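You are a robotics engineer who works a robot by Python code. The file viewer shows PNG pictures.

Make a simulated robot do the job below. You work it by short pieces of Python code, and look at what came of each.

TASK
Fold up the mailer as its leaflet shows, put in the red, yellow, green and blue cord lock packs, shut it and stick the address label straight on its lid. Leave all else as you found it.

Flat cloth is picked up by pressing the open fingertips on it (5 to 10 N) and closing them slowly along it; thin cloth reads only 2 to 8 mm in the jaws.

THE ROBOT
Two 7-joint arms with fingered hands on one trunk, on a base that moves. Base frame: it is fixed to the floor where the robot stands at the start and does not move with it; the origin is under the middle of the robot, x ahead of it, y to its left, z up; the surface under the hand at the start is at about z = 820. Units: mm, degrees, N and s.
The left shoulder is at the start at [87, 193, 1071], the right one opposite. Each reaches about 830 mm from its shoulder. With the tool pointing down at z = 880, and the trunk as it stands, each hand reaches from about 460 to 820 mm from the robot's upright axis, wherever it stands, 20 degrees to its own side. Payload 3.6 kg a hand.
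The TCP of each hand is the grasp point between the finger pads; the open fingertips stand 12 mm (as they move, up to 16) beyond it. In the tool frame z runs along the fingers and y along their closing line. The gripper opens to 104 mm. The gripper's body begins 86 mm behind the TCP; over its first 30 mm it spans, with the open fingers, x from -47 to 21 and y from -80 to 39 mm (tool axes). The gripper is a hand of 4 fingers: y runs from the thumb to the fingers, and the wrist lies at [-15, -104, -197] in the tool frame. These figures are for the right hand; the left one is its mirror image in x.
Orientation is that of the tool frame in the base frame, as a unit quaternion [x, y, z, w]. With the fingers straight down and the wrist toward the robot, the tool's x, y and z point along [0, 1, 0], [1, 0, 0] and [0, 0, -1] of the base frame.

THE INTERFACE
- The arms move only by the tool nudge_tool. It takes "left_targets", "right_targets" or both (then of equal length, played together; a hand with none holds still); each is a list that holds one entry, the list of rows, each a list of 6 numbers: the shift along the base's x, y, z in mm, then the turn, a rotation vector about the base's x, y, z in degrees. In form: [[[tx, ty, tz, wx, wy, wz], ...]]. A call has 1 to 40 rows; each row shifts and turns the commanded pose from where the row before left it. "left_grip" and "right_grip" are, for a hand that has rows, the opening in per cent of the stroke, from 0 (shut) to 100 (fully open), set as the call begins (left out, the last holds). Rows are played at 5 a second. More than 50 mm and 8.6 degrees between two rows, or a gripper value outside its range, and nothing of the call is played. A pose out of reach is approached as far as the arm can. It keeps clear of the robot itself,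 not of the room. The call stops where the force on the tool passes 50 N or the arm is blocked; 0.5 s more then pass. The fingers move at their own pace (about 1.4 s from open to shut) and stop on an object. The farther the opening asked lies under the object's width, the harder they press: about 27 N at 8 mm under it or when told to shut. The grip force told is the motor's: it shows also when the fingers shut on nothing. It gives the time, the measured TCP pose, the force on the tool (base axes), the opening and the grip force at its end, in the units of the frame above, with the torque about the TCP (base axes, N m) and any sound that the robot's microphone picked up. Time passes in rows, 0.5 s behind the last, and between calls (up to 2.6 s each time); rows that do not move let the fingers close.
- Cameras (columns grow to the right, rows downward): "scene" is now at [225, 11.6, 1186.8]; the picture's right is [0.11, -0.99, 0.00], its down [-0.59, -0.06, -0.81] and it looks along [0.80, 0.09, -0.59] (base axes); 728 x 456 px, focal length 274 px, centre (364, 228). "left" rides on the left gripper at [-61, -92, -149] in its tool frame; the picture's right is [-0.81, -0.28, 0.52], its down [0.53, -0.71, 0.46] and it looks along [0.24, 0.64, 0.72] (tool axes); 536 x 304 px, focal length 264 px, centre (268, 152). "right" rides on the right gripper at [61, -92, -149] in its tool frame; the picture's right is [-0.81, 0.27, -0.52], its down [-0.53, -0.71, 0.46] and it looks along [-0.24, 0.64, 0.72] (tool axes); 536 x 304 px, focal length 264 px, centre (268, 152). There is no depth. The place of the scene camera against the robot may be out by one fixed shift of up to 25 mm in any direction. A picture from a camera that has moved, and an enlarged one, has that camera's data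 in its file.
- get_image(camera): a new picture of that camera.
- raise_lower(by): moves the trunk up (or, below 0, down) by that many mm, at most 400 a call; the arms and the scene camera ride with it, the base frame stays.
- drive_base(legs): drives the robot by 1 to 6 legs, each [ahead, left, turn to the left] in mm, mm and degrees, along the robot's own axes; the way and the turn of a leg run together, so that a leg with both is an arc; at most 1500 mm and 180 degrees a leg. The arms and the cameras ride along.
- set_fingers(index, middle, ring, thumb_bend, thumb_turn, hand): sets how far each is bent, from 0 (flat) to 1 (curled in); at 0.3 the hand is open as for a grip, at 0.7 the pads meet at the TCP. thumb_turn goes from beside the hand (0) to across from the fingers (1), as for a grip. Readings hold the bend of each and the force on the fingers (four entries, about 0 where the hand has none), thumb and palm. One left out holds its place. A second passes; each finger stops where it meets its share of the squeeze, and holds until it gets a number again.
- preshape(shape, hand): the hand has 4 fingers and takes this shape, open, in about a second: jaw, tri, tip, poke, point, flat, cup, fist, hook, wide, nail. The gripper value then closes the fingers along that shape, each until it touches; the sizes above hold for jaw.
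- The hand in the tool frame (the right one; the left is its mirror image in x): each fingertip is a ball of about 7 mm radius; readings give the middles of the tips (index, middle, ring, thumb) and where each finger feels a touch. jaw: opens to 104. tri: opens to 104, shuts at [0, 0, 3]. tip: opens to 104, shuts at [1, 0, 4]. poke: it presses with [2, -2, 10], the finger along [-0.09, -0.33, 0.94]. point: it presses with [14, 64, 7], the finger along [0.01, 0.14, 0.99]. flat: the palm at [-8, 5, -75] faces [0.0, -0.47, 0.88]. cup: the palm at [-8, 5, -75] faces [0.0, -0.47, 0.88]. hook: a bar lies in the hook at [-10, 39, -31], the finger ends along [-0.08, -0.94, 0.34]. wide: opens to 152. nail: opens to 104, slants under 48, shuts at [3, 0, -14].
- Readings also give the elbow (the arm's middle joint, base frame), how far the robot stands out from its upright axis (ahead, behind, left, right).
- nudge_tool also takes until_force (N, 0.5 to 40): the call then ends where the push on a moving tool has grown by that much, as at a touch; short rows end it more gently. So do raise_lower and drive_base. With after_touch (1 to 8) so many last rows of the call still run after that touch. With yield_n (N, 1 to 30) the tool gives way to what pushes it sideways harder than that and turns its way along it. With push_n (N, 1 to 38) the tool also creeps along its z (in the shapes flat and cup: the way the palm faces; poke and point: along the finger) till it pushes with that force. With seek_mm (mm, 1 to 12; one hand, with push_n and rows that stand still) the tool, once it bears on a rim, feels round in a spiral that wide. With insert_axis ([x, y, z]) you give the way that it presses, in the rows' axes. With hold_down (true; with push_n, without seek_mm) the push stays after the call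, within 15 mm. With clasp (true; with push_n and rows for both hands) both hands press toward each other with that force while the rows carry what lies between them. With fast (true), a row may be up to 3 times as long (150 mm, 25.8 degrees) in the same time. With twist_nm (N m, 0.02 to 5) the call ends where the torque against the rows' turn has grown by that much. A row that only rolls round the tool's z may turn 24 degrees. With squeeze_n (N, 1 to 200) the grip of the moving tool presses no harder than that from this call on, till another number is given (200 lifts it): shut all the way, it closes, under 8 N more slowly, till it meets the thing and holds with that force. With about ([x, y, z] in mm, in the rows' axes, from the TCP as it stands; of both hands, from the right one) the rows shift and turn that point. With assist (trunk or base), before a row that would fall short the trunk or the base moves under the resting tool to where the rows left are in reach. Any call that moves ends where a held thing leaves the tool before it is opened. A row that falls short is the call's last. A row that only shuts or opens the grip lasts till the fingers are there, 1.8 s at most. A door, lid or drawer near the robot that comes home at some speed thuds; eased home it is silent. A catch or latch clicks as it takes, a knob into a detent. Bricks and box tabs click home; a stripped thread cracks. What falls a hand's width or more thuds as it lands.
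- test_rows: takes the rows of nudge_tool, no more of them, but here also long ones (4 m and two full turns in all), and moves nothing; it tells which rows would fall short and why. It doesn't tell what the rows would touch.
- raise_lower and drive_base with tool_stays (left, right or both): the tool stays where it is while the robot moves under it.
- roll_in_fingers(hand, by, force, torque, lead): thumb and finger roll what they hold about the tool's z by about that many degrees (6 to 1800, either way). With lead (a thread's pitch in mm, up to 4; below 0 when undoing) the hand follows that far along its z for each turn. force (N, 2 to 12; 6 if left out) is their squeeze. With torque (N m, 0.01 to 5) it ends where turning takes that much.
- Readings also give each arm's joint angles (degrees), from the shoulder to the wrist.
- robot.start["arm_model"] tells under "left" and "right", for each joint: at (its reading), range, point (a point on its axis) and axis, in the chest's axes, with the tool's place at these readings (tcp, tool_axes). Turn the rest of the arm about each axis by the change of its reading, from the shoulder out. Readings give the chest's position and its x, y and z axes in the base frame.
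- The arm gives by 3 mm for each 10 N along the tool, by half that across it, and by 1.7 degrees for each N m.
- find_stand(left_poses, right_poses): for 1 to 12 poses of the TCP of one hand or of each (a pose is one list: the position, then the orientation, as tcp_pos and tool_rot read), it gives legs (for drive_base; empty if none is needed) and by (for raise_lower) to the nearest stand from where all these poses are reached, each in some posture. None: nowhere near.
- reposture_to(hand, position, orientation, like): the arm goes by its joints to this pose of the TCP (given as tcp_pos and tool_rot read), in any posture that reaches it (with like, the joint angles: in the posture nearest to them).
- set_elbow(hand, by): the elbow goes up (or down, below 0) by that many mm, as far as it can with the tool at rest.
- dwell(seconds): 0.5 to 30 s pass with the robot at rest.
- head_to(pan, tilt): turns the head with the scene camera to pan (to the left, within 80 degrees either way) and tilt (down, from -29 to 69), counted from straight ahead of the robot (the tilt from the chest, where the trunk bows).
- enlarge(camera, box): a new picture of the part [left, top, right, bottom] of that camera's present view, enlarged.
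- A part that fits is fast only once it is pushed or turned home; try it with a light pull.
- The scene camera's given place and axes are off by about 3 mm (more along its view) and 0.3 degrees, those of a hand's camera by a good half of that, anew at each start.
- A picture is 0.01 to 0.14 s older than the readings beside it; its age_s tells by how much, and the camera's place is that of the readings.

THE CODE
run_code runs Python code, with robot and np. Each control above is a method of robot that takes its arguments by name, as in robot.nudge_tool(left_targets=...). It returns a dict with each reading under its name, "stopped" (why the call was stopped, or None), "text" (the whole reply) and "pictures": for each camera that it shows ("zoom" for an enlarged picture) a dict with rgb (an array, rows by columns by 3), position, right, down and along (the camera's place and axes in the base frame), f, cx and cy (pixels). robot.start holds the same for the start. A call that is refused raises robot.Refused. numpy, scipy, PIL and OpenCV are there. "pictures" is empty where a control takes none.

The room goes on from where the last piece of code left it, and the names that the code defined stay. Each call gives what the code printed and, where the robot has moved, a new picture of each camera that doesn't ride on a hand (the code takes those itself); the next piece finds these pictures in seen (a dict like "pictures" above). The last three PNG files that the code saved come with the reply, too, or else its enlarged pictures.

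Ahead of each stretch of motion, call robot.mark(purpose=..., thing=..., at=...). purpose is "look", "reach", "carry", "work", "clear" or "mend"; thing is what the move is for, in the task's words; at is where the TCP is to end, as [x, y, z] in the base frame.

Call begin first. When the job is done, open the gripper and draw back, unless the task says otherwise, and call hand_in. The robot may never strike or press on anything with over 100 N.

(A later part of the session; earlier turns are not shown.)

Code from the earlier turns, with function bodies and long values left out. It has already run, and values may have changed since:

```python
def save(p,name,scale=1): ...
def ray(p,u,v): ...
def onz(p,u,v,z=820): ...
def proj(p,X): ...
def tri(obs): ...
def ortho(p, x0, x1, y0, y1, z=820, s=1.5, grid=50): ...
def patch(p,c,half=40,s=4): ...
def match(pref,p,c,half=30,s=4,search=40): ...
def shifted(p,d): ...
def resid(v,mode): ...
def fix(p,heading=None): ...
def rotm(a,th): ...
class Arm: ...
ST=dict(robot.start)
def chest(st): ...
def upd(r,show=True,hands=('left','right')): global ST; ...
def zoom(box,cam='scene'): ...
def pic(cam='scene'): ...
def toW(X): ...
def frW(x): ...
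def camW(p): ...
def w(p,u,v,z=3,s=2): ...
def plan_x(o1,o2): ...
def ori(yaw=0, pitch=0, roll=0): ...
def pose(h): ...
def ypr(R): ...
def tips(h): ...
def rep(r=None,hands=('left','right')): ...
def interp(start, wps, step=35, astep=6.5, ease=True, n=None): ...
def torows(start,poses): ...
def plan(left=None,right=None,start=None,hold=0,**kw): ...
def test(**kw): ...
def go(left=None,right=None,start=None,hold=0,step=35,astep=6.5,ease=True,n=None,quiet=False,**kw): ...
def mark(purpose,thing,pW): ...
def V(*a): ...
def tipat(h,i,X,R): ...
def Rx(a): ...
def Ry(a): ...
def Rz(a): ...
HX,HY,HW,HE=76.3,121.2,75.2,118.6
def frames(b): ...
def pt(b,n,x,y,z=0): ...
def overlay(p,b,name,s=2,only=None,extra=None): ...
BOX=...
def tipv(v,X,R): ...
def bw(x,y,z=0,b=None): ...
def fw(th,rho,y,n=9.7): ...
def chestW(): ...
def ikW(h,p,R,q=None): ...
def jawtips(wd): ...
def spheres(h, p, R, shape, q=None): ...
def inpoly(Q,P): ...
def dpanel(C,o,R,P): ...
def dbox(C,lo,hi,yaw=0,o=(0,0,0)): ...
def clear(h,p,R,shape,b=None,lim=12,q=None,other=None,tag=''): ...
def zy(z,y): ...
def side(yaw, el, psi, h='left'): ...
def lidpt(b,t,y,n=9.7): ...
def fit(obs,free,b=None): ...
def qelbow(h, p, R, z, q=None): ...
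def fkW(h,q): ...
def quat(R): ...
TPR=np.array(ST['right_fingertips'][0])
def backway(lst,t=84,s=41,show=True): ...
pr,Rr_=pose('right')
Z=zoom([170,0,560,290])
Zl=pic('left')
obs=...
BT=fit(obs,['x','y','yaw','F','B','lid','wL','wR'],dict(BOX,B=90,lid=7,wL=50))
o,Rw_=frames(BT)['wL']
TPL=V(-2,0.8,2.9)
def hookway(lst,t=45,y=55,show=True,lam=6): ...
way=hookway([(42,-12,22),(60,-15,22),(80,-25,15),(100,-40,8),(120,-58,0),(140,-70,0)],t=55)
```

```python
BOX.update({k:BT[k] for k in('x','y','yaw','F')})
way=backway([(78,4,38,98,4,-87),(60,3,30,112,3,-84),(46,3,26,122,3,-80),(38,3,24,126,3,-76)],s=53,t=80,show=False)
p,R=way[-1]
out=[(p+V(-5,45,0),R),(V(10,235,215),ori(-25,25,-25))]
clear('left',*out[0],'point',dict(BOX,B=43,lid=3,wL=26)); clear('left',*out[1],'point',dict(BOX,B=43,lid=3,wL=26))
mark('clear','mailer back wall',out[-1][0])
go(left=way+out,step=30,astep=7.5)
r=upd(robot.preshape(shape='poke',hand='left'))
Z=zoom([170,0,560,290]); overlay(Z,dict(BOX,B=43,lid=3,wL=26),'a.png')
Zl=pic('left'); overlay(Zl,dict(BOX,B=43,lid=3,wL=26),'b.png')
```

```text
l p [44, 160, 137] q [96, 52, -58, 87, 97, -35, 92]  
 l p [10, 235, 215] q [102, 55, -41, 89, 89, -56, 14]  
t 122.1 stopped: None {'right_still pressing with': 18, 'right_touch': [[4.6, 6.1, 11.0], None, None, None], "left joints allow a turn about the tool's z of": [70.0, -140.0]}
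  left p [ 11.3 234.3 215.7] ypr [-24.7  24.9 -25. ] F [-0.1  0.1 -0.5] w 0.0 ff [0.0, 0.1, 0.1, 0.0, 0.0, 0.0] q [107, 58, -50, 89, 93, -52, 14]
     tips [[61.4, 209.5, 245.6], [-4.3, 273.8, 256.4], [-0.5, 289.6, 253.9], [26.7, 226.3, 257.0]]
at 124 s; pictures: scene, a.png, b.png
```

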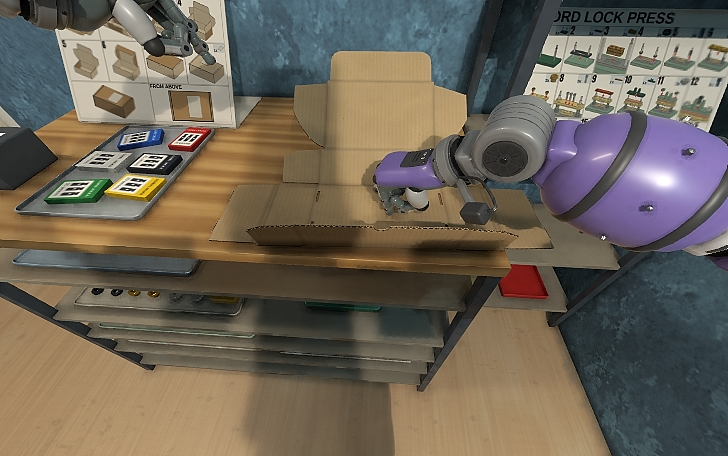

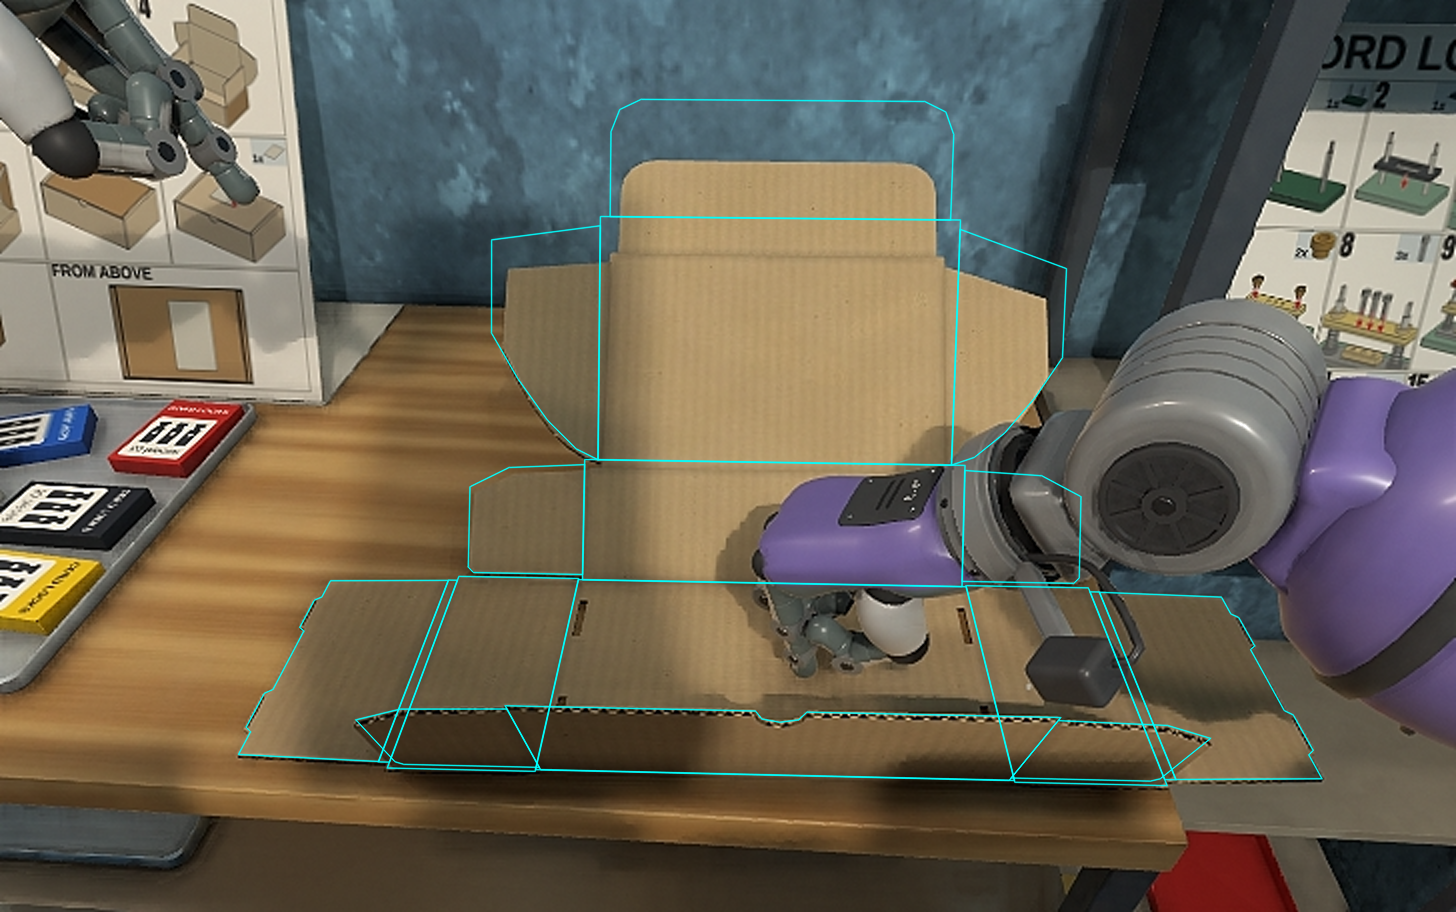

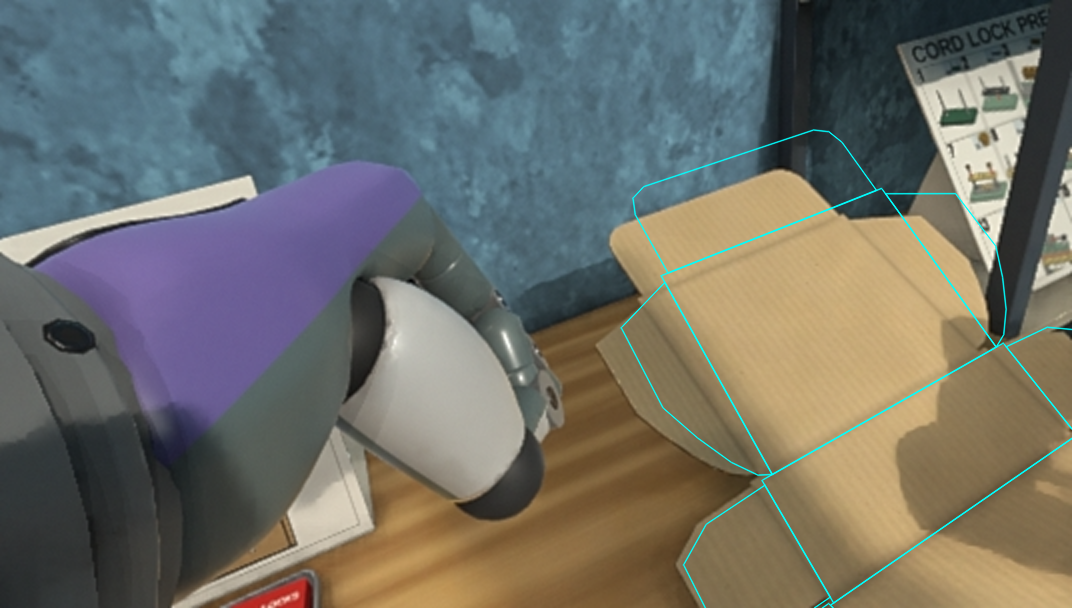

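```python
BT=fit([(Z,611,254,'lid',147,110.2),(Z,944,257,'lid',147,-110.2),(Z,508,268,'wL',119,65.5),(Z,1046,297,'wR',119,-65.5),(Z,600,463,'lid',0,110.2),(Zl,596,346,'wL',119,65.5),(Zl,846,214,'lid',147,-110.2),(Zl,921,217,'wR',119,-65.5),(Zl,768,476,'lid',0,110.2)],['B','lid','wL','wR'],dict(BOX,B=40,wL=20))
BOX.update({k:BT[k] for k in('B','lid','wL')})
Rh=ori(80,27,-5); Xh=bw(-15,-191,10)
clear('right',*tipv(TPR,Xh,Rh),'poke',dict(BOX,B=140,lid=5),lim=20)
pr,Rr_=pose('right')
mark('reach','mailer side flap',Xh)
go(right=[(pr+V(0,-8,50),Rr_),tipv(TPR,Xh+V(-70,0,110),Rh)],step=40)
r=upd(robot.drive_base(legs=[[72,0,0]])); rep(r); print(toW([*ST['robot x, y, heading'][:2],820]),ST['robot x, y, heading'])
Z=zoom([150,0,600,330]); overlay(Z,BOX,'a.png')
way=hookway([(39,-12,22),(60,-15,20),(80,-25,15),(100,-42,8),(120,-62,3),(140,-75,3)],t=52,y=70,lam=2)
```

```text
{'B': 38.0, 'lid': -5.0, 'wL': 19.8, 'wR': -0.7} res mm [0.6, 0.9, 1.7, 1.2, 0.2, 1.7, 5.8, 4.2, 0.8]
 r p [-109, -215, 13] q [85, 63, -54, 83, 135, -65, -85]  t0/oR:1 t0/sR:3 t0/table:3 t0/iR:8 f0/wR:10 palm/wR:11 f2/eBR:16 f0/oR:16 th/iR:17 f0/table:18 f1/wR:19 f0/sR:20
t 125.9 stopped: None {"right joints allow a turn about the tool's z of": [50.0, -130.0]}
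  right p [-179.8 -214.   111.4] ypr [80.  26.1 -4.5] F [-0.8  0.2  0.2] w 0.0 ff [0.1, 0.1, 0.1, 0.0, 0.0, 0.1] q [88, 79, -50, 105, 140, -62, -72]
     tips [[-181.7, -212.1, 107.7], [-177.3, -238.3, 153.1], [-164.4, -247.1, 159.6], [-193.2, -232.4, 146.2]]
t 127.2 stopped: None {}
  left p [ 83.7 233.4 213.5] ypr [-24.6  24.6 -25.3] F [-1.1  0.6  0.2] w 0.0 ff [0.0, 0.0, 0.0, 0.0, 0.0, 0.0] q [107, 58, -50, 89, 93, -52, 14]
     tips [[84.4, 230.1, 212.4], [73.7, 265.9, 246.1], [74.4, 284.0, 245.9], [69.7, 251.5, 249.3]]
  right p [-109.8 -214.9  110. ] ypr [79.9 26.  -4.5] F [-0.3  0.2 -0.2] w 0.0 ff [0.0, 0.0, 0.0, 0.0, 0.0, 0.1] q [88, 79, -50, 105, 140, -62, -72]
     tips [[-111.7, -213.1, 106.3], [-107.3, -239.2, 151.7], [-94.4, -248.0, 158.2], [-123.2, -233.3, 144.9]]
[-572.4   20.9    0. ] [-139.5, -479.1, -9.6]
39 l p [205, 38, 175] q [122, 16, -71, 63, 45, -57, 40]  f0/tuck:-7 t0/tuck:-6
60 l p [130, 41, 241] q [127, 24, -67, 82, 51, -71, 42]  t0/tuck:0 f0/tuck:0
80 l p [41, 44, 275] q [130, 31, -62, 96, 65, -80, 38]  t0/tuck:0 f0/tuck:7
100 l p [-53, 48, 276] q [130, 36, -57, 107, 83, -84, 29]  t0/tuck:0
120 l p [-142, 51, 245] q [126, 41, -53, 119, 97, -85, 19]  t0/tuck:0
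140 l p [-215, 53, 184] q [116, 47, -51, 135, 100, -78, 15]  t0/tuck:0
at 127 s; pictures: scene, a.png
```

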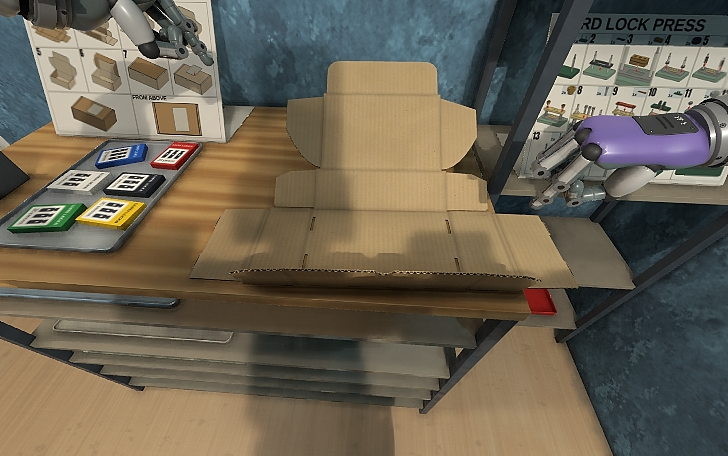

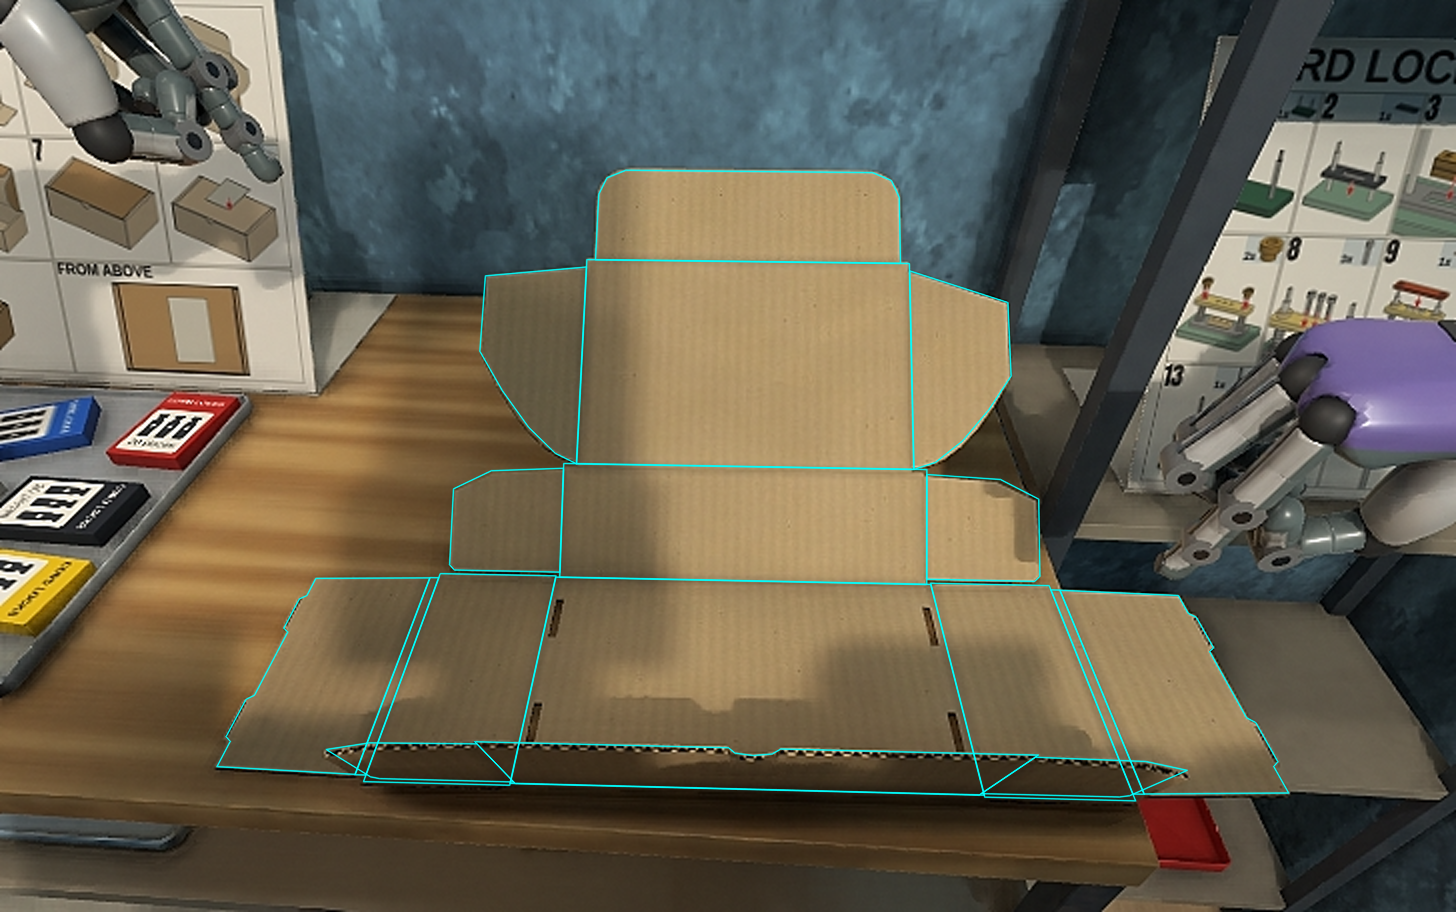

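```python
E=pt(BOX,'tuck',69,68); R=ori(-12,20); print(E)
hk=[tipv(TPL,E+V(-30,40,45),ori(-16,22,-8)),tipv(TPL,E+V(14,2,22),R),tipv(TPL,E+V(15,0,-20),R)]
for x in hk: clear('left',*x,'poke',BOX,lim=15)
mark('reach','mailer lid',hk[-1][0])
go(left=hk,right=[tipv(TPR,Xh+V(0,0,7),Rh)],step=30)
mark('work','mailer side flap',Xh)
r=upd(robot.nudge_tool(right_targets=[[[0]*6]*6],push_n=14,hold_down=True)); rep(r)
way=hookway([(44,-12,21),(60,-15,20),(80,-25,15),(100,-42,8),(120,-62,3),(137,-75,3)],t=50,y=68,lam=2,show=False)
test(left=way,step=35)
Z=zoom([150,0,600,330]); overlay(Z,BOX,'a.png')
```

```text
[231.2  32.8 166.8]
 l p [200, 76, 214] q [123, 23, -66, 63, 59, -54, 30]  
 l p [244, 37, 191] q [127, 4, -69, 36, 54, -51, 23]  
 l p [245, 35, 149] q [123, 6, -70, 39, 51, -48, 27]  th/tuck:13 t3/tuck:13 t0/tuck:14 f0/tuck:15
t 130.7 stopped: None {'left_touch': [[-3.2, 2.8, -16.8], None, None, None], "left joints allow a turn about the tool's z of": [20.0, -40.0], "right joints allow a turn about the tool's z of": [40.0, -130.0]}
  left p [239.   35.5 150. ] ypr [-12.1  19.9  -0.3] F [-0.7 -0.1  0.5] w 0.0 ff [0.5, 0.0, 0.0, 0.0, 0.0, 0.0] q [122, 8, -69, 43, 49, -50, 29]
     tips [[240.3, 33.2, 147.7], [222.1, 48.5, 192.0], [219.1, 64.9, 199.4], [221.0, 33.7, 188.5]]
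  right p [-109.5 -217.    19.7] ypr [79.8 27.1 -4.9] F [-0.2 -0.5  0. ] w 0.0 ff [0.1, 0.0, 0.1, 0.0, 0.1, 0.0] q [76, 77, -52, 102, 142, -56, -87]
     tips [[-111.3, -215.1, 16.0], [-107.4, -242.0, 61.0], [-94.6, -250.9, 67.5], [-123.3, -236.0, 54.1]]
t 132.0 stopped: None {'left_mean force': [0.08, -0.08, 0.04], 'right_mean force': [-2.16, -0.8, 7.92], 'right_still pressing with': 14, 'right_touch': [[3.1, 3.5, 10.1], None, None, None], "right joints allow a turn about the tool's z of": [40.0, -130.0]}
  left p [239.2  36.6 150.1] ypr [-12.1  19.9  -0.3] F [-0.9 -0.1  0.4] w 0.0 ff [0.0, 0.0, 0.0, 0.1, 0.0, 0.0] q [122, 8, -69, 43, 49, -50, 29]
     tips [[240.6, 34.2, 147.8], [222.3, 49.6, 192.1], [219.3, 65.9, 199.5], [221.2, 34.8, 188.6]]
  right p [-106.8 -214.9   11.2] ypr [79.9 27.5 -4.9] F [-3.  -1.8 12.9] w 0.0 ff [13.8, 0.0, 0.0, 0.1, 0.1, 0.0] q [75, 75, -52, 100, 142, -56, -88]
     tips [[-108.6, -212.9, 7.5], [-104.7, -240.1, 52.4], [-91.8, -249.0, 58.8], [-120.5, -234.1, 45.5]]
every row is in reach
left fingertips at the last pose, as now bent (base frame): [[230.0, -510.0, 1011.0], [240.0, -502.0, 1059.0], [255.0, -496.0, 1068.0], [225.0, -504.0, 1054.0]]
at 132 s; pictures: scene, a.png
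```

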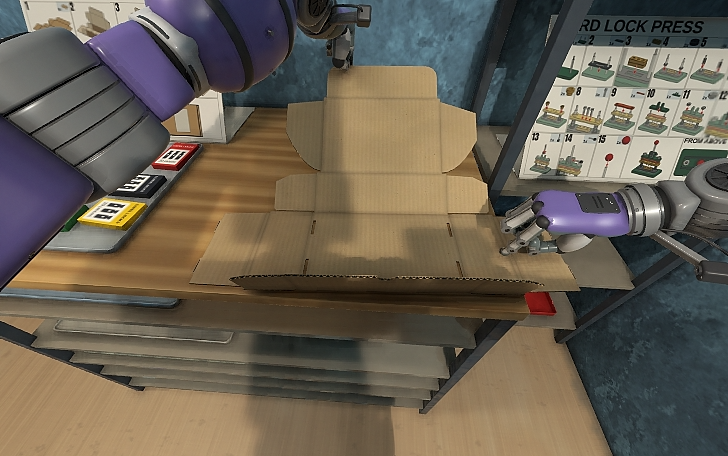

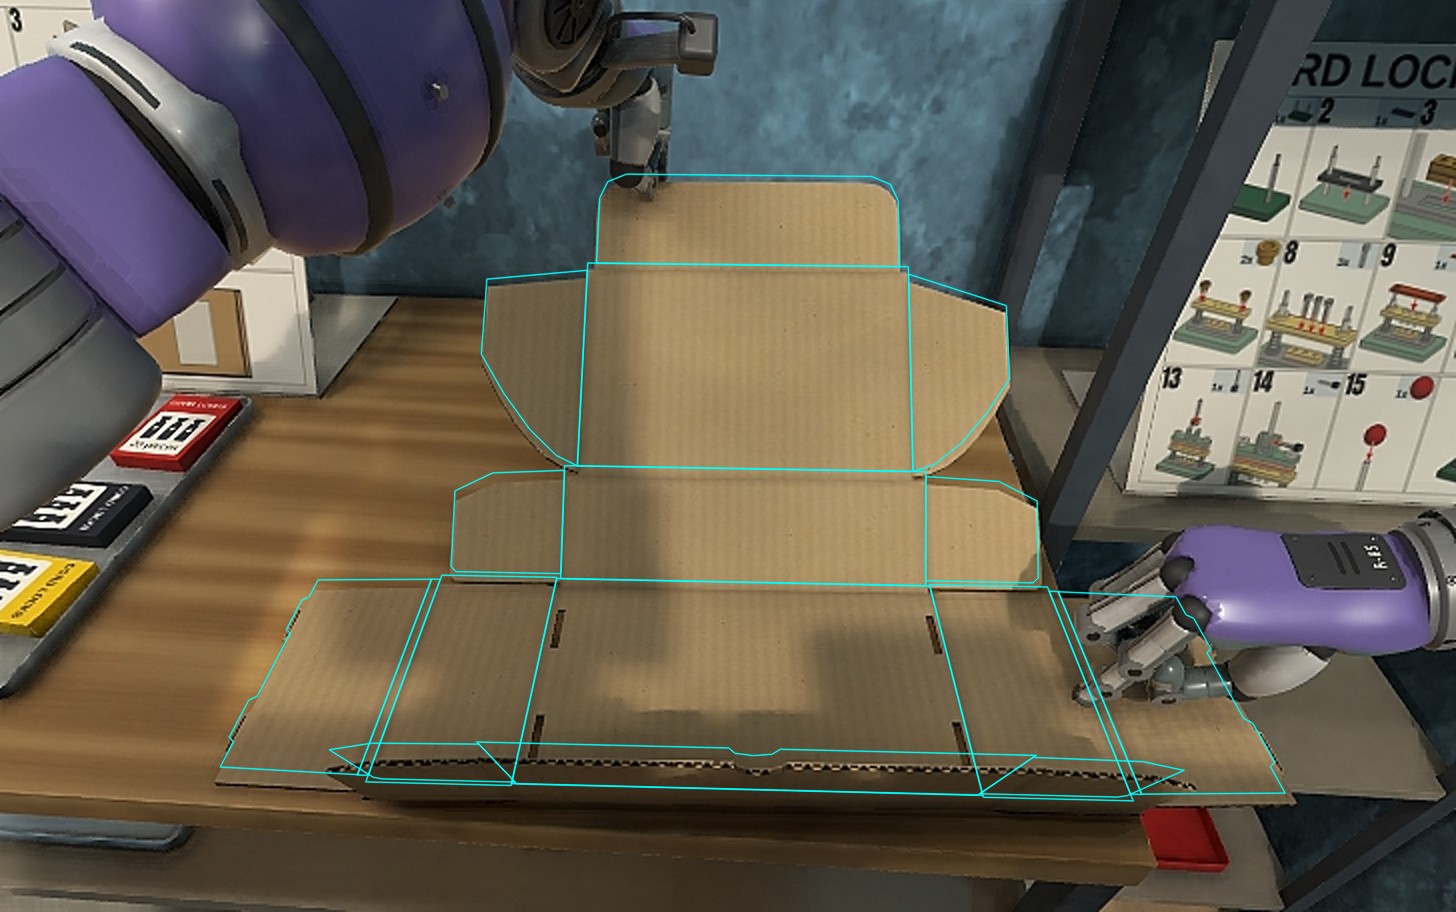

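```python
BT=fit([(Z,216,783,'iL',-70.7,73.8),(Z,1294,803,'iR',-70.7,-73.8),(Z,553,646,'base',24,112.5),(Z,941,653,'base',24,-117),(Z,487,286,'wL',119,65.5),(Z,1007,311,'wR',119,-65.5)],['x','y','yaw','B'])
BOX.update({k:BT[k] for k in('x','y','yaw')})
way=hookway([(44,-12,21),(60,-15,20),(80,-25,15),(100,-42,8),(120,-62,3),(136,-75,3)],t=50,y=68,lam=2,show=False)
mark('work','mailer back wall',way[-1][0])
go(left=way,step=32,hold=4)
Z=zoom([100,60,640,400]); overlay(Z,dict(BOX,B=133,lid=5),'a.png')
Zr=pic('right'); overlay(Zr,dict(BOX,B=133,lid=5),'b.png')
```

```text
{'x': -94.6, 'y': -23.9, 'yaw': -1.9, 'B': 37.3} res mm [1.6, 0.6, 3.0, 1.2, 1.1, 0.4]
t 137.6 stopped: None {'left_mean force': [0.28, -0.16, 0.54], 'left_touch': [[-4.5, 2.9, 9.8], None, None, None], 'right_mean force': [0.3, 2.14, 13.7], 'right_still pressing with': 14, 'right_touch': [[4.4, 3.1, 9.8], None, None, None], "left joints allow a turn about the tool's z of": [190.0, -60.0]}
  left p [-206.    46.4  196.6] ypr [-75.2   3.1   0.5] F [ 0.1 -0.2  0.6] w 0.0 ff [0.7, 0.0, 0.0, 0.1, 0.0, 0.0] q [120, 45, -52, 132, 101, -79, 14]
     tips [[-208.6, 46.0, 193.9], [-199.4, 55.5, 243.4], [-185.6, 62.4, 251.6], [-212.1, 50.5, 237.0]]
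at 138 s; pictures: scene, a.png, b.png
```

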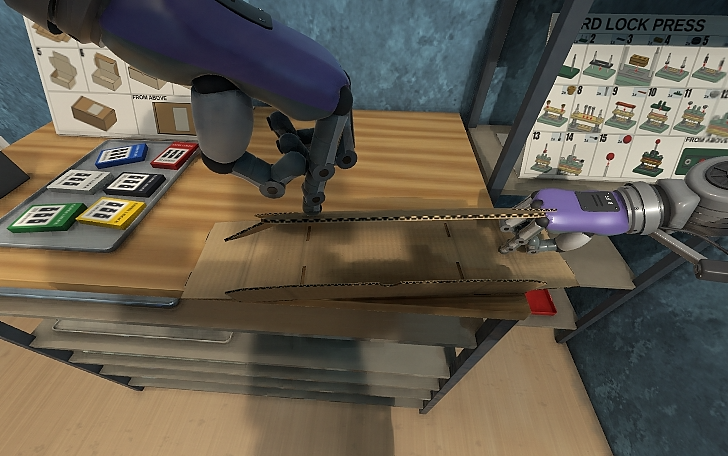

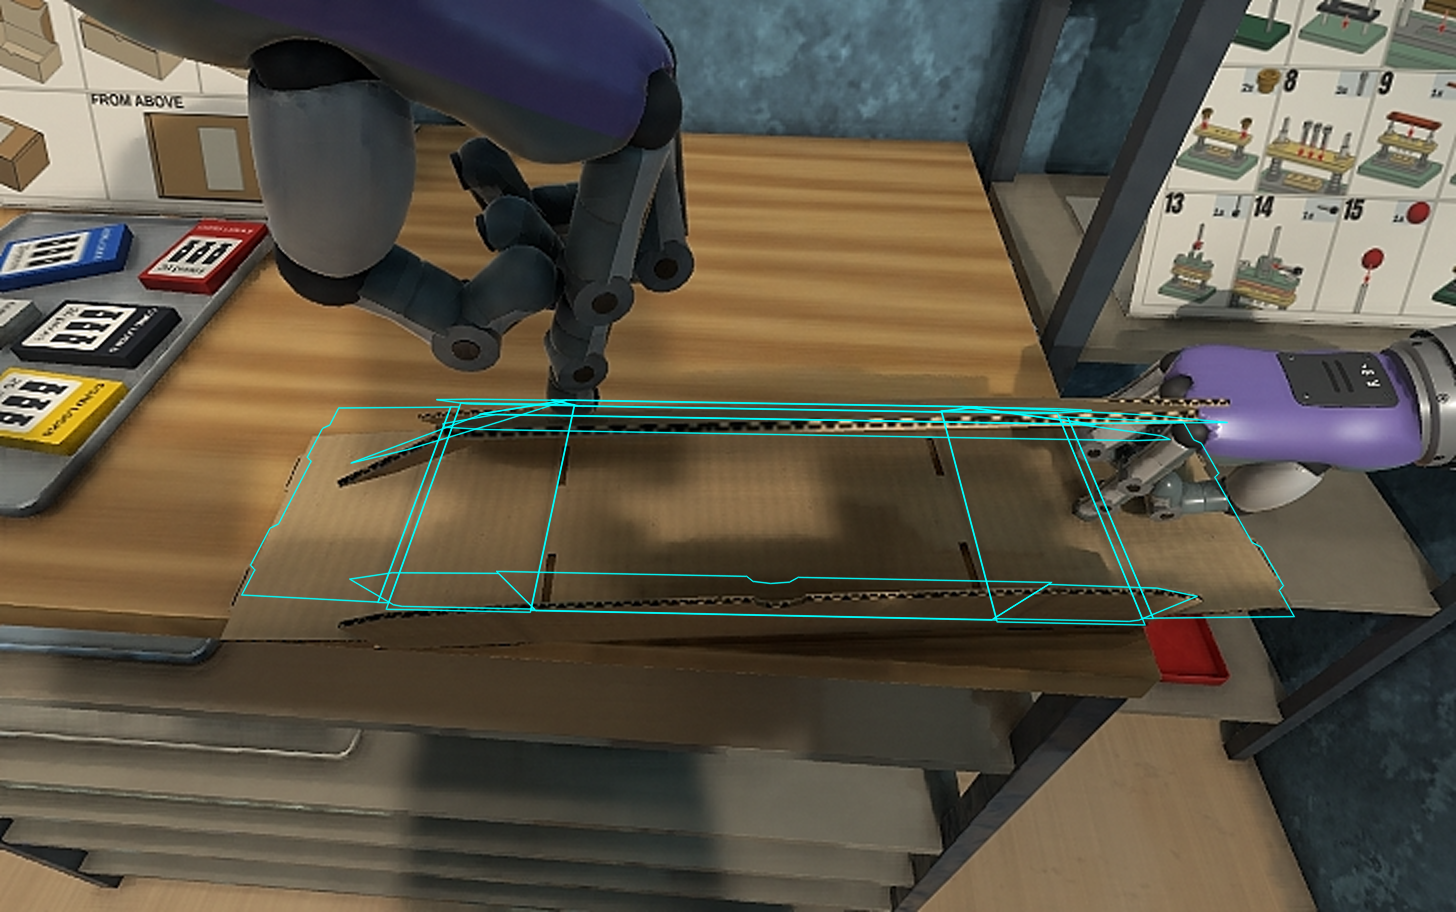

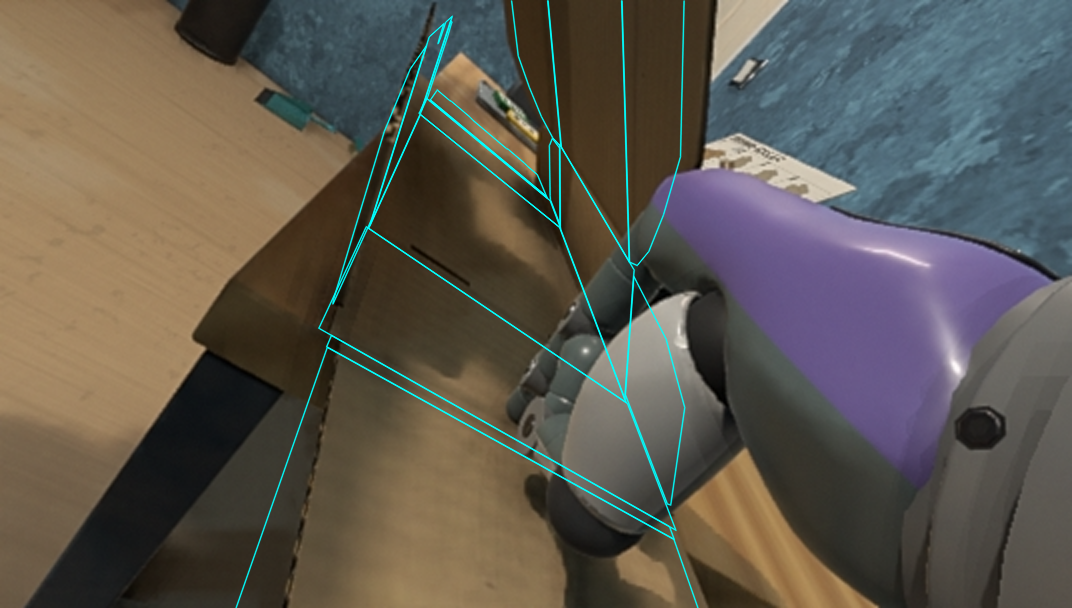

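```python
obs=[(Z,221,639,'iL',-70.7,73.8),(Z,1290,609,'iR',-70.7,-73.8),(Z,549,554,'base',-24,117),(Z,969,543,'base',-24,-117),(Z,937,476,'base',24,-112.5),(Z,339,484,'wL',119,65.5),(Z,1229,401,'wR',119,-65.5),(Z,418,414,'tuck',50,104.2),(Z,338,626,'eFL',-57,72),(Z,1200,597,'eFR',-57,-72),(Zr,413,245,'base',-56.3,-114.7),(Zr,468,285,'base',-24,-114.7)]
BT=fit(obs,['x','y','yaw','B','lid','wL','F'],dict(BOX,B=130,lid=3,yaw=2,x=-105))
o,Rw_=frames(BT)['tuck']; print((tips('left')[0]-o)@Rw_, BT['B']+BT['lid'])
```

```text
{'x': -104.6, 'y': -20.6, 'yaw': 1.3, 'B': 132.3, 'lid': 1.9, 'wL': 21.8, 'F': 71.3} res mm [0.5, 1.2, 0.7, 2.3, 0.6, 1.0, 0.4, 6.4, 1.2, 1.2, 3.6, 1.1]
[39.5 69.  -2.6] 134.196450209446
at 138 s; pictures: none, as the robot has not moved
```

```python
BOX.update({k:BT[k] for k in('x','y','yaw','F','wL')})
way=hookway([(138,-77,3),(143,-78,3)],t=38,y=68,lam=3,show=True)
mark('work','mailer back wall',way[-1][0])
go(left=way,step=15,hold=4)
r=upd(robot.dwell(seconds=3)); print(r['left_mean force'],r['left_finger forces'])
r=upd(robot.dwell(seconds=3)); print(r['left_mean force'],r['left_finger forces'])
Z=zoom([100,60,640,400]); overlay(Z,dict(BOX,B=141,lid=5),'a.png')
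```

```text
138 l p [-221, 46, 180] q [117, 46, -53, 135, 100, -77, 15]  t0/tuck:0
143 l p [-236, 46, 163] q [115, 47, -54, 139, 98, -75, 16]  t0/tuck:0
t 139.7 stopped: None {'left_mean force': [1.06, -0.49, 0.87], 'left_touch': [[-4.6, 5.9, 11.0], None, None, None], 'right_mean force': [0.84, 3.18, 14.57], 'right_still pressing with': 14, 'right_touch': [[4.1, 1.8, 9.6], None, None, None], "left joints allow a turn about the tool's z of": [200.0, -10.0]}
  left p [-235.6   46.9  163.8] ypr [-77.9   3.1   0. ] F [0.5 0.2 1.3] w 0.0 ff [1.2, 0.0, 0.1, 0.0, 0.0, 0.0] q [115, 47, -53, 139, 98, -76, 16]
     tips [[-237.0, 43.6, 160.0], [-228.2, 55.7, 210.5], [-214.0, 62.0, 218.6], [-241.2, 51.3, 204.3]]
[0.48, 0.28, 0.99] [0.8, 0.1, 0.1, 0.0, 0.0, 0.0]
[0.34, 0.15, 1.04] [1.1, 0.0, 0.1, 0.0, 0.0, 0.1]
at 146 s; pictures: scene, a.png
```

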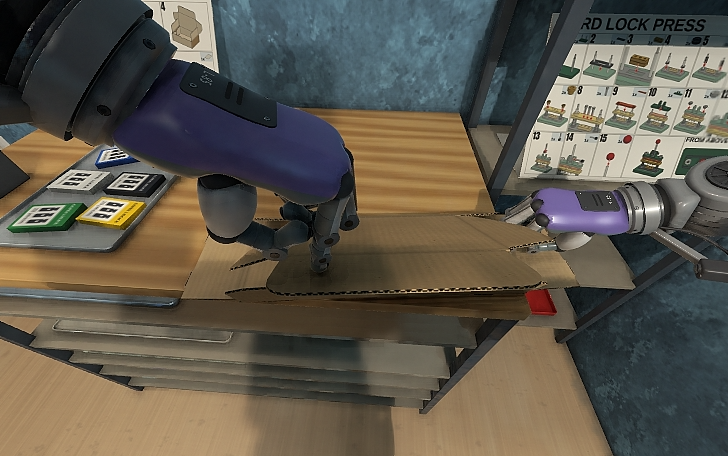

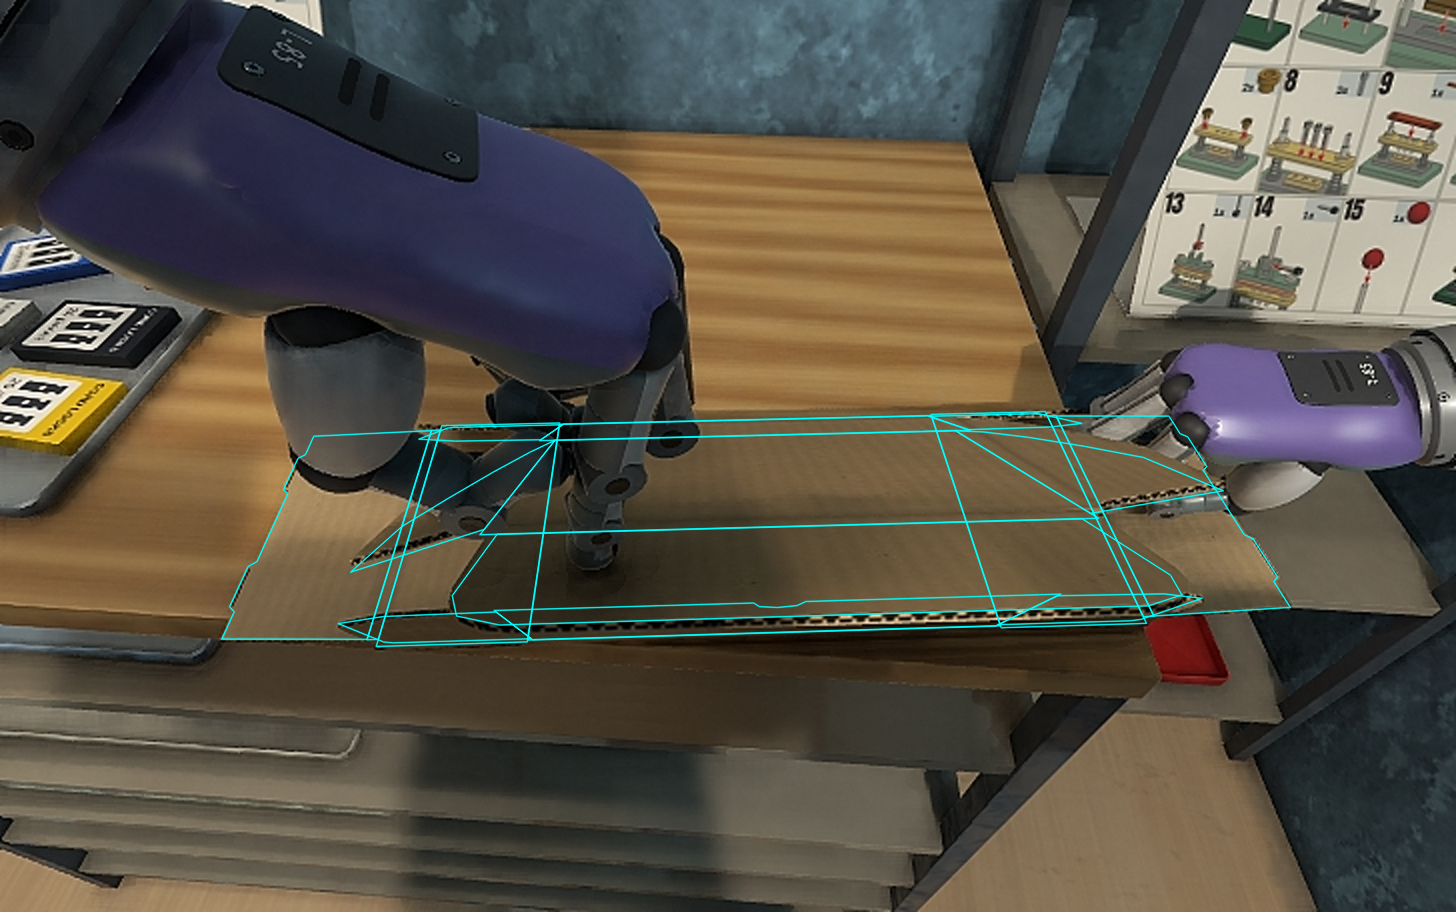

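```python
way=hookway([(132,-72,3),(115,-58,3),(98,-40,8),(80,-25,15),(62,-15,20)],t=47,y=68,lam=2,show=False)
p,R=way[-1]
out=[(p+V(-2,0,48),R),(p+V(-70,-15,62),ori(-15,15,0))]
mark('clear','mailer back wall',out[-1][0])
go(left=way+out,step=40,astep=7.5)
Z=zoom([150,0,600,330]); overlay(Z,dict(BOX,B=68,lid=0),'a.png')
Zr=pic('right'); overlay(Zr,dict(BOX,B=68,lid=0),'b.png')
```

```text
t 149.2 stopped: None {'right_still pressing with': 14, 'right_touch': [[4.6, 3.2, 9.5], None, None, None], "left joints allow a turn about the tool's z of": [110.0, -110.0]}
  left p [ 29.1  40.4 300.2] ypr [-14.9  15.2  -0.2] F [0.2 0.2 0.4] w 0.0 ff [0.1, 0.0, 0.0, 0.0, 0.0, 0.0] q [135, 27, -64, 97, 61, -88, 50]
     tips [[29.0, 36.7, 296.3], [15.4, 53.6, 344.3], [14.7, 69.5, 351.6], [14.1, 38.2, 338.8]]
at 149 s; pictures: scene, a.png, b.png
```

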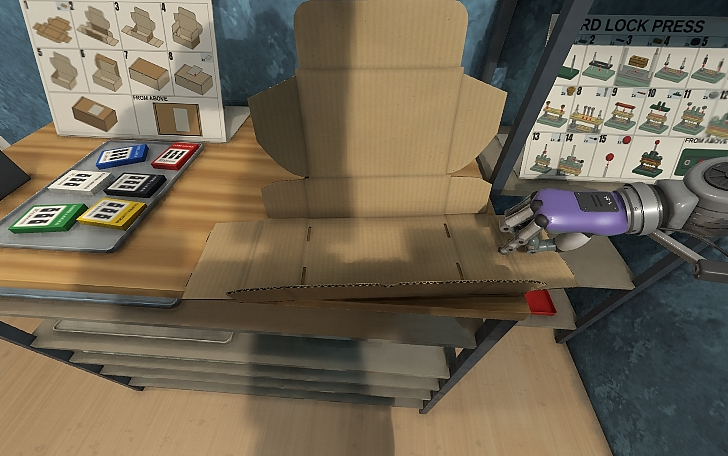

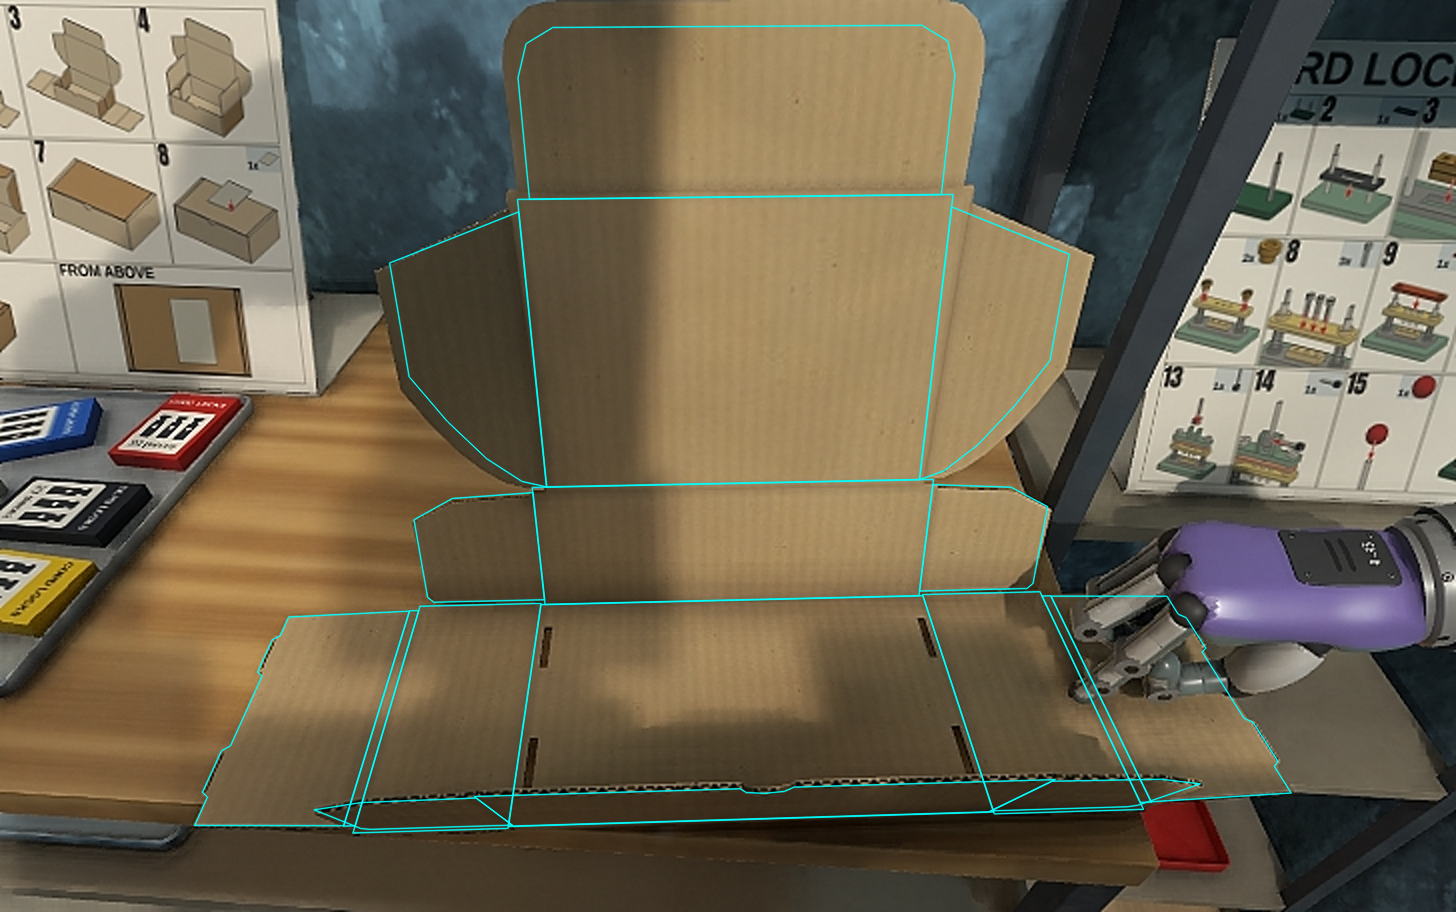

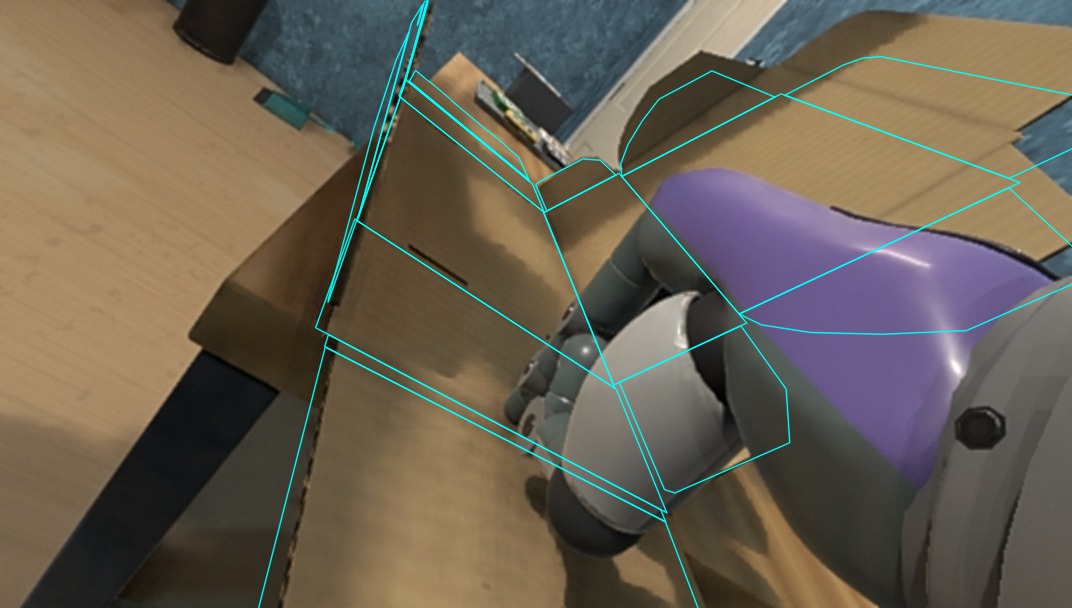

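```python
obs=[(Z,195,825,'iL',-70.7,73.8),(Z,1291,792,'iR',-70.7,-73.8),(Z,507,190,'lid',147,110.2),(Z,974,186,'lid',147,-110.2),(Z,375,272,'wL',119,65.5),(Z,1093,254,'wR',119,-65.5),(Z,1052,510,'eBR',57,-72),(Z,546,488,'lid',0,110.2),(Z,313,811,'eFL',-57,72),(Z,1203,782,'eFR',-57,-72),(Zr,701,52,'wL',119,65.5),(Zr,1020,130,'tuck',0,-104.2)]
BOX=fit(obs,['x','y','yaw','B','lid','wL','F'],dict(BOX,B=70))
def flapR(b,sg,phi,rho,x,n=9.7,o=0):
    n_='L' if sg>0 else 'R'; bb=dict(b); bb.update({'o'+n_:o,'s'+n_:phi/2,'i'+n_:phi/2}); return pt(bb,'i'+n_,x,sg*rho,-n),bb
RhL=ori(-20,8,-15); XhL=bw(12,-160,10.7)
qL=clear('left',*tipv(TPL,XhL,RhL),'poke',dict(BOX,sR=53,iR=53),lim=20)
OL=spheres('left',*tipv(TPL,XhL,RhL),'poke',qL)[:2]
q=None;wayP=[]
for phi,rho,yw,el,psi in[(-3,68,68,3,45),(15,66,68,5,45),(35,63,70,8,45),(55,60,72,12,42),(80,58,74,18,40),(105,58,75,25,38)]:
    X,bb=flapR(BOX,-1,phi,rho,-12); R=side(yw,el,psi,'right'); wayP.append(tipv(TPR,X,R)); q=clear('right',*wayP[-1],'poke',bb,q=q,other=OL,tag=str(phi),lim=15)
```

```text
{'x': -103.7, 'y': -21.2, 'yaw': 1.4, 'B': 74.1, 'lid': 2.0, 'wL': 17.9, 'F': 70.5} res mm [1.0, 0.6, 4.9, 4.3, 0.6, 1.6, 0.7, 1.6, 1.5, 1.3, 0.5, 7.0]
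 l p [-88, -178, 13] q [106, 6, -85, 104, 31, -75, 86]  t0/oR:1 t0/table:4 f0/oR:13 palm/iR:14 f0/iR:14 f0/table:16
-3 r p [-110, -295, -12] q [24, 37, 9, 78, 162, -66, -68]  t0/iR:-7 f0/iR:0
15 r p [-110, -293, 10] q [22, 40, 11, 84, 162, -61, -66]  t0/iR:-5 f0/iR:0
35 r p [-110, -284, 31] q [20, 43, 12, 90, 161, -57, -63]  t0/iR:-3 f0/iR:-1
55 r p [-110, -269, 48] q [20, 46, 11, 94, 159, -55, -62]  t0/iR:-1 f0/iR:1
80 r p [-110, -246, 61] q [19, 51, 10, 100, 156, -51, -61]  t0/iR:-1 f0/iR:5
105 r p [-111, -220, 66] q [19, 55, 8, 107, 152, -45, -59]  t0/iR:0 f0/iR:10
at 149 s; pictures: none, as the robot has not moved
```

```python
pr,Rr_=pose('right'); pl,Rl=pose('left')
R0_=wayP[0][1]
Rw1=[(pr+V(0,-8,25),Rr_),tipv(TPR,(-112,-325,30),side(72,28,25,'right')),tipv(TPR,(-110,-328,-22),R0_),tipv(TPR,(-110,-296,-24),R0_)]
Lw1=[(pl+V(-70,-40,-50),ori(-18,12,-5)),tipv(TPL,XhL+V(-5,15,110),RhL),tipv(TPL,XhL+V(0,0,7),RhL)]
for x in Rw1: clear('right',*x,'poke',BOX)
for x in Lw1: clear('left',*x,'poke',BOX)
mark('reach','mailer side flap',Rw1[-1][0])
test(left=Lw1,right=Rw1,step=38,astep=7.5)
```

```text
r p [-104, -222, 36] q [77, 76, -50, 100, 143, -59, -86]  
 r p [-112, -328, 30] q [27, 60, 3, 79, 162, -70, -81]  
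 r p [-110, -331, -24] q [28, 39, 10, 68, 162, -73, -67]  
 r p [-110, -299, -26] q [26, 37, 8, 74, 162, -68, -69]  f0/iR:8 t0/iR:9
 l p [-41, 0, 250] q [130, 28, -63, 112, 63, -90, 64]  
 l p [-93, -163, 123] q [118, 7, -76, 109, 46, -84, 84]  
 l p [-88, -178, 20] q [107, 6, -84, 104, 32, -76, 86]  t0/oR:8 t0/table:11
every row is in reach
left fingertips at the last pose, as now bent (base frame): [[306.0, -756.0, 840.0], [308.0, -729.0, 884.0], [313.0, -712.0, 888.0], [302.0, -744.0, 883.0]]
right fingertips at the last pose, as now bent (base frame): [[265.0, -863.0, 788.0], [244.0, -910.0, 780.0], [247.0, -921.0, 767.0], [238.0, -898.0, 791.0]]
at 149 s; pictures: scene
```

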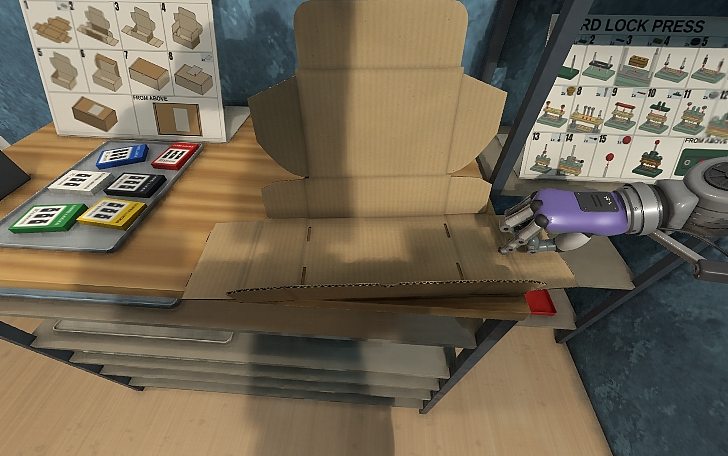

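```python
go(left=Lw1,right=Rw1,step=38,astep=7.5)
mark('work','mailer side panel',XhL)
r=upd(robot.nudge_tool(left_targets=[[[0]*6]*6],push_n=15,hold_down=True)); rep(r,['left'])
Z=zoom([400,150,700,340]); overlay(Z,BOX,'a.png')
Zr=pic('right'); overlay(Zr,BOX,'b.png')
Zl=pic('left'); overlay(Zl,BOX,'c.png')
```

```text
t 153.2 stopped: None {"left joints allow a turn about the tool's z of": [50.0, -90.0], "right joints allow a turn about the tool's z of": [180.0, -50.0]}
  left p [ -88.9 -181.3   23.9] ypr [-20.    7.9 -15. ] F [-0.6  0.4 -0.2] w 0.0 ff [0.0, 0.0, 0.1, 0.0, 0.1, 0.0] q [109, 6, -85, 105, 33, -76, 87]
     tips [[-90.2, -185.7, 21.0], [-92.1, -158.2, 65.9], [-90.0, -141.1, 69.5], [-95.7, -174.1, 64.2]]
  right p [-113.4 -299.7  -34.8] ypr [65.  85.  44.9] F [ 0.1  0.  -0.4] w 0.0 ff [0.0, 0.0, 0.1, 0.0, 0.0, 0.0] q [28, 31, 16, 73, 151, -72, -63]
     tips [[-113.5, -296.3, -33.8], [-126.3, -345.9, -41.1], [-122.0, -356.6, -53.4], [-134.3, -335.1, -29.9]]
t 154.6 stopped: None {'left_mean force': [1.48, 0.87, 7.74], 'left_still pressing with': 15, 'left_touch': [[3.1, 2.4, 9.7], None, None, None], 'right_mean force': [-0.03, 0.09, -0.05], "left joints allow a turn about the tool's z of": [50.0, -90.0]}
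  left p [ -92.5 -182.1   13.4] ypr [-20.3   8.9 -15.2] F [ 2.1  1.6 17.5] w 0.0 ff [17.2, 0.0, 0.1, 0.0, 0.1, 0.0] q [107, 6, -86, 105, 31, -76, 88]
     tips [[-92.4, -185.2, 11.3], [-96.2, -158.6, 55.2], [-94.1, -141.5, 58.7], [-99.9, -174.5, 53.5]]
at 155 s; pictures: scene, a.png, b.png, c.png
```

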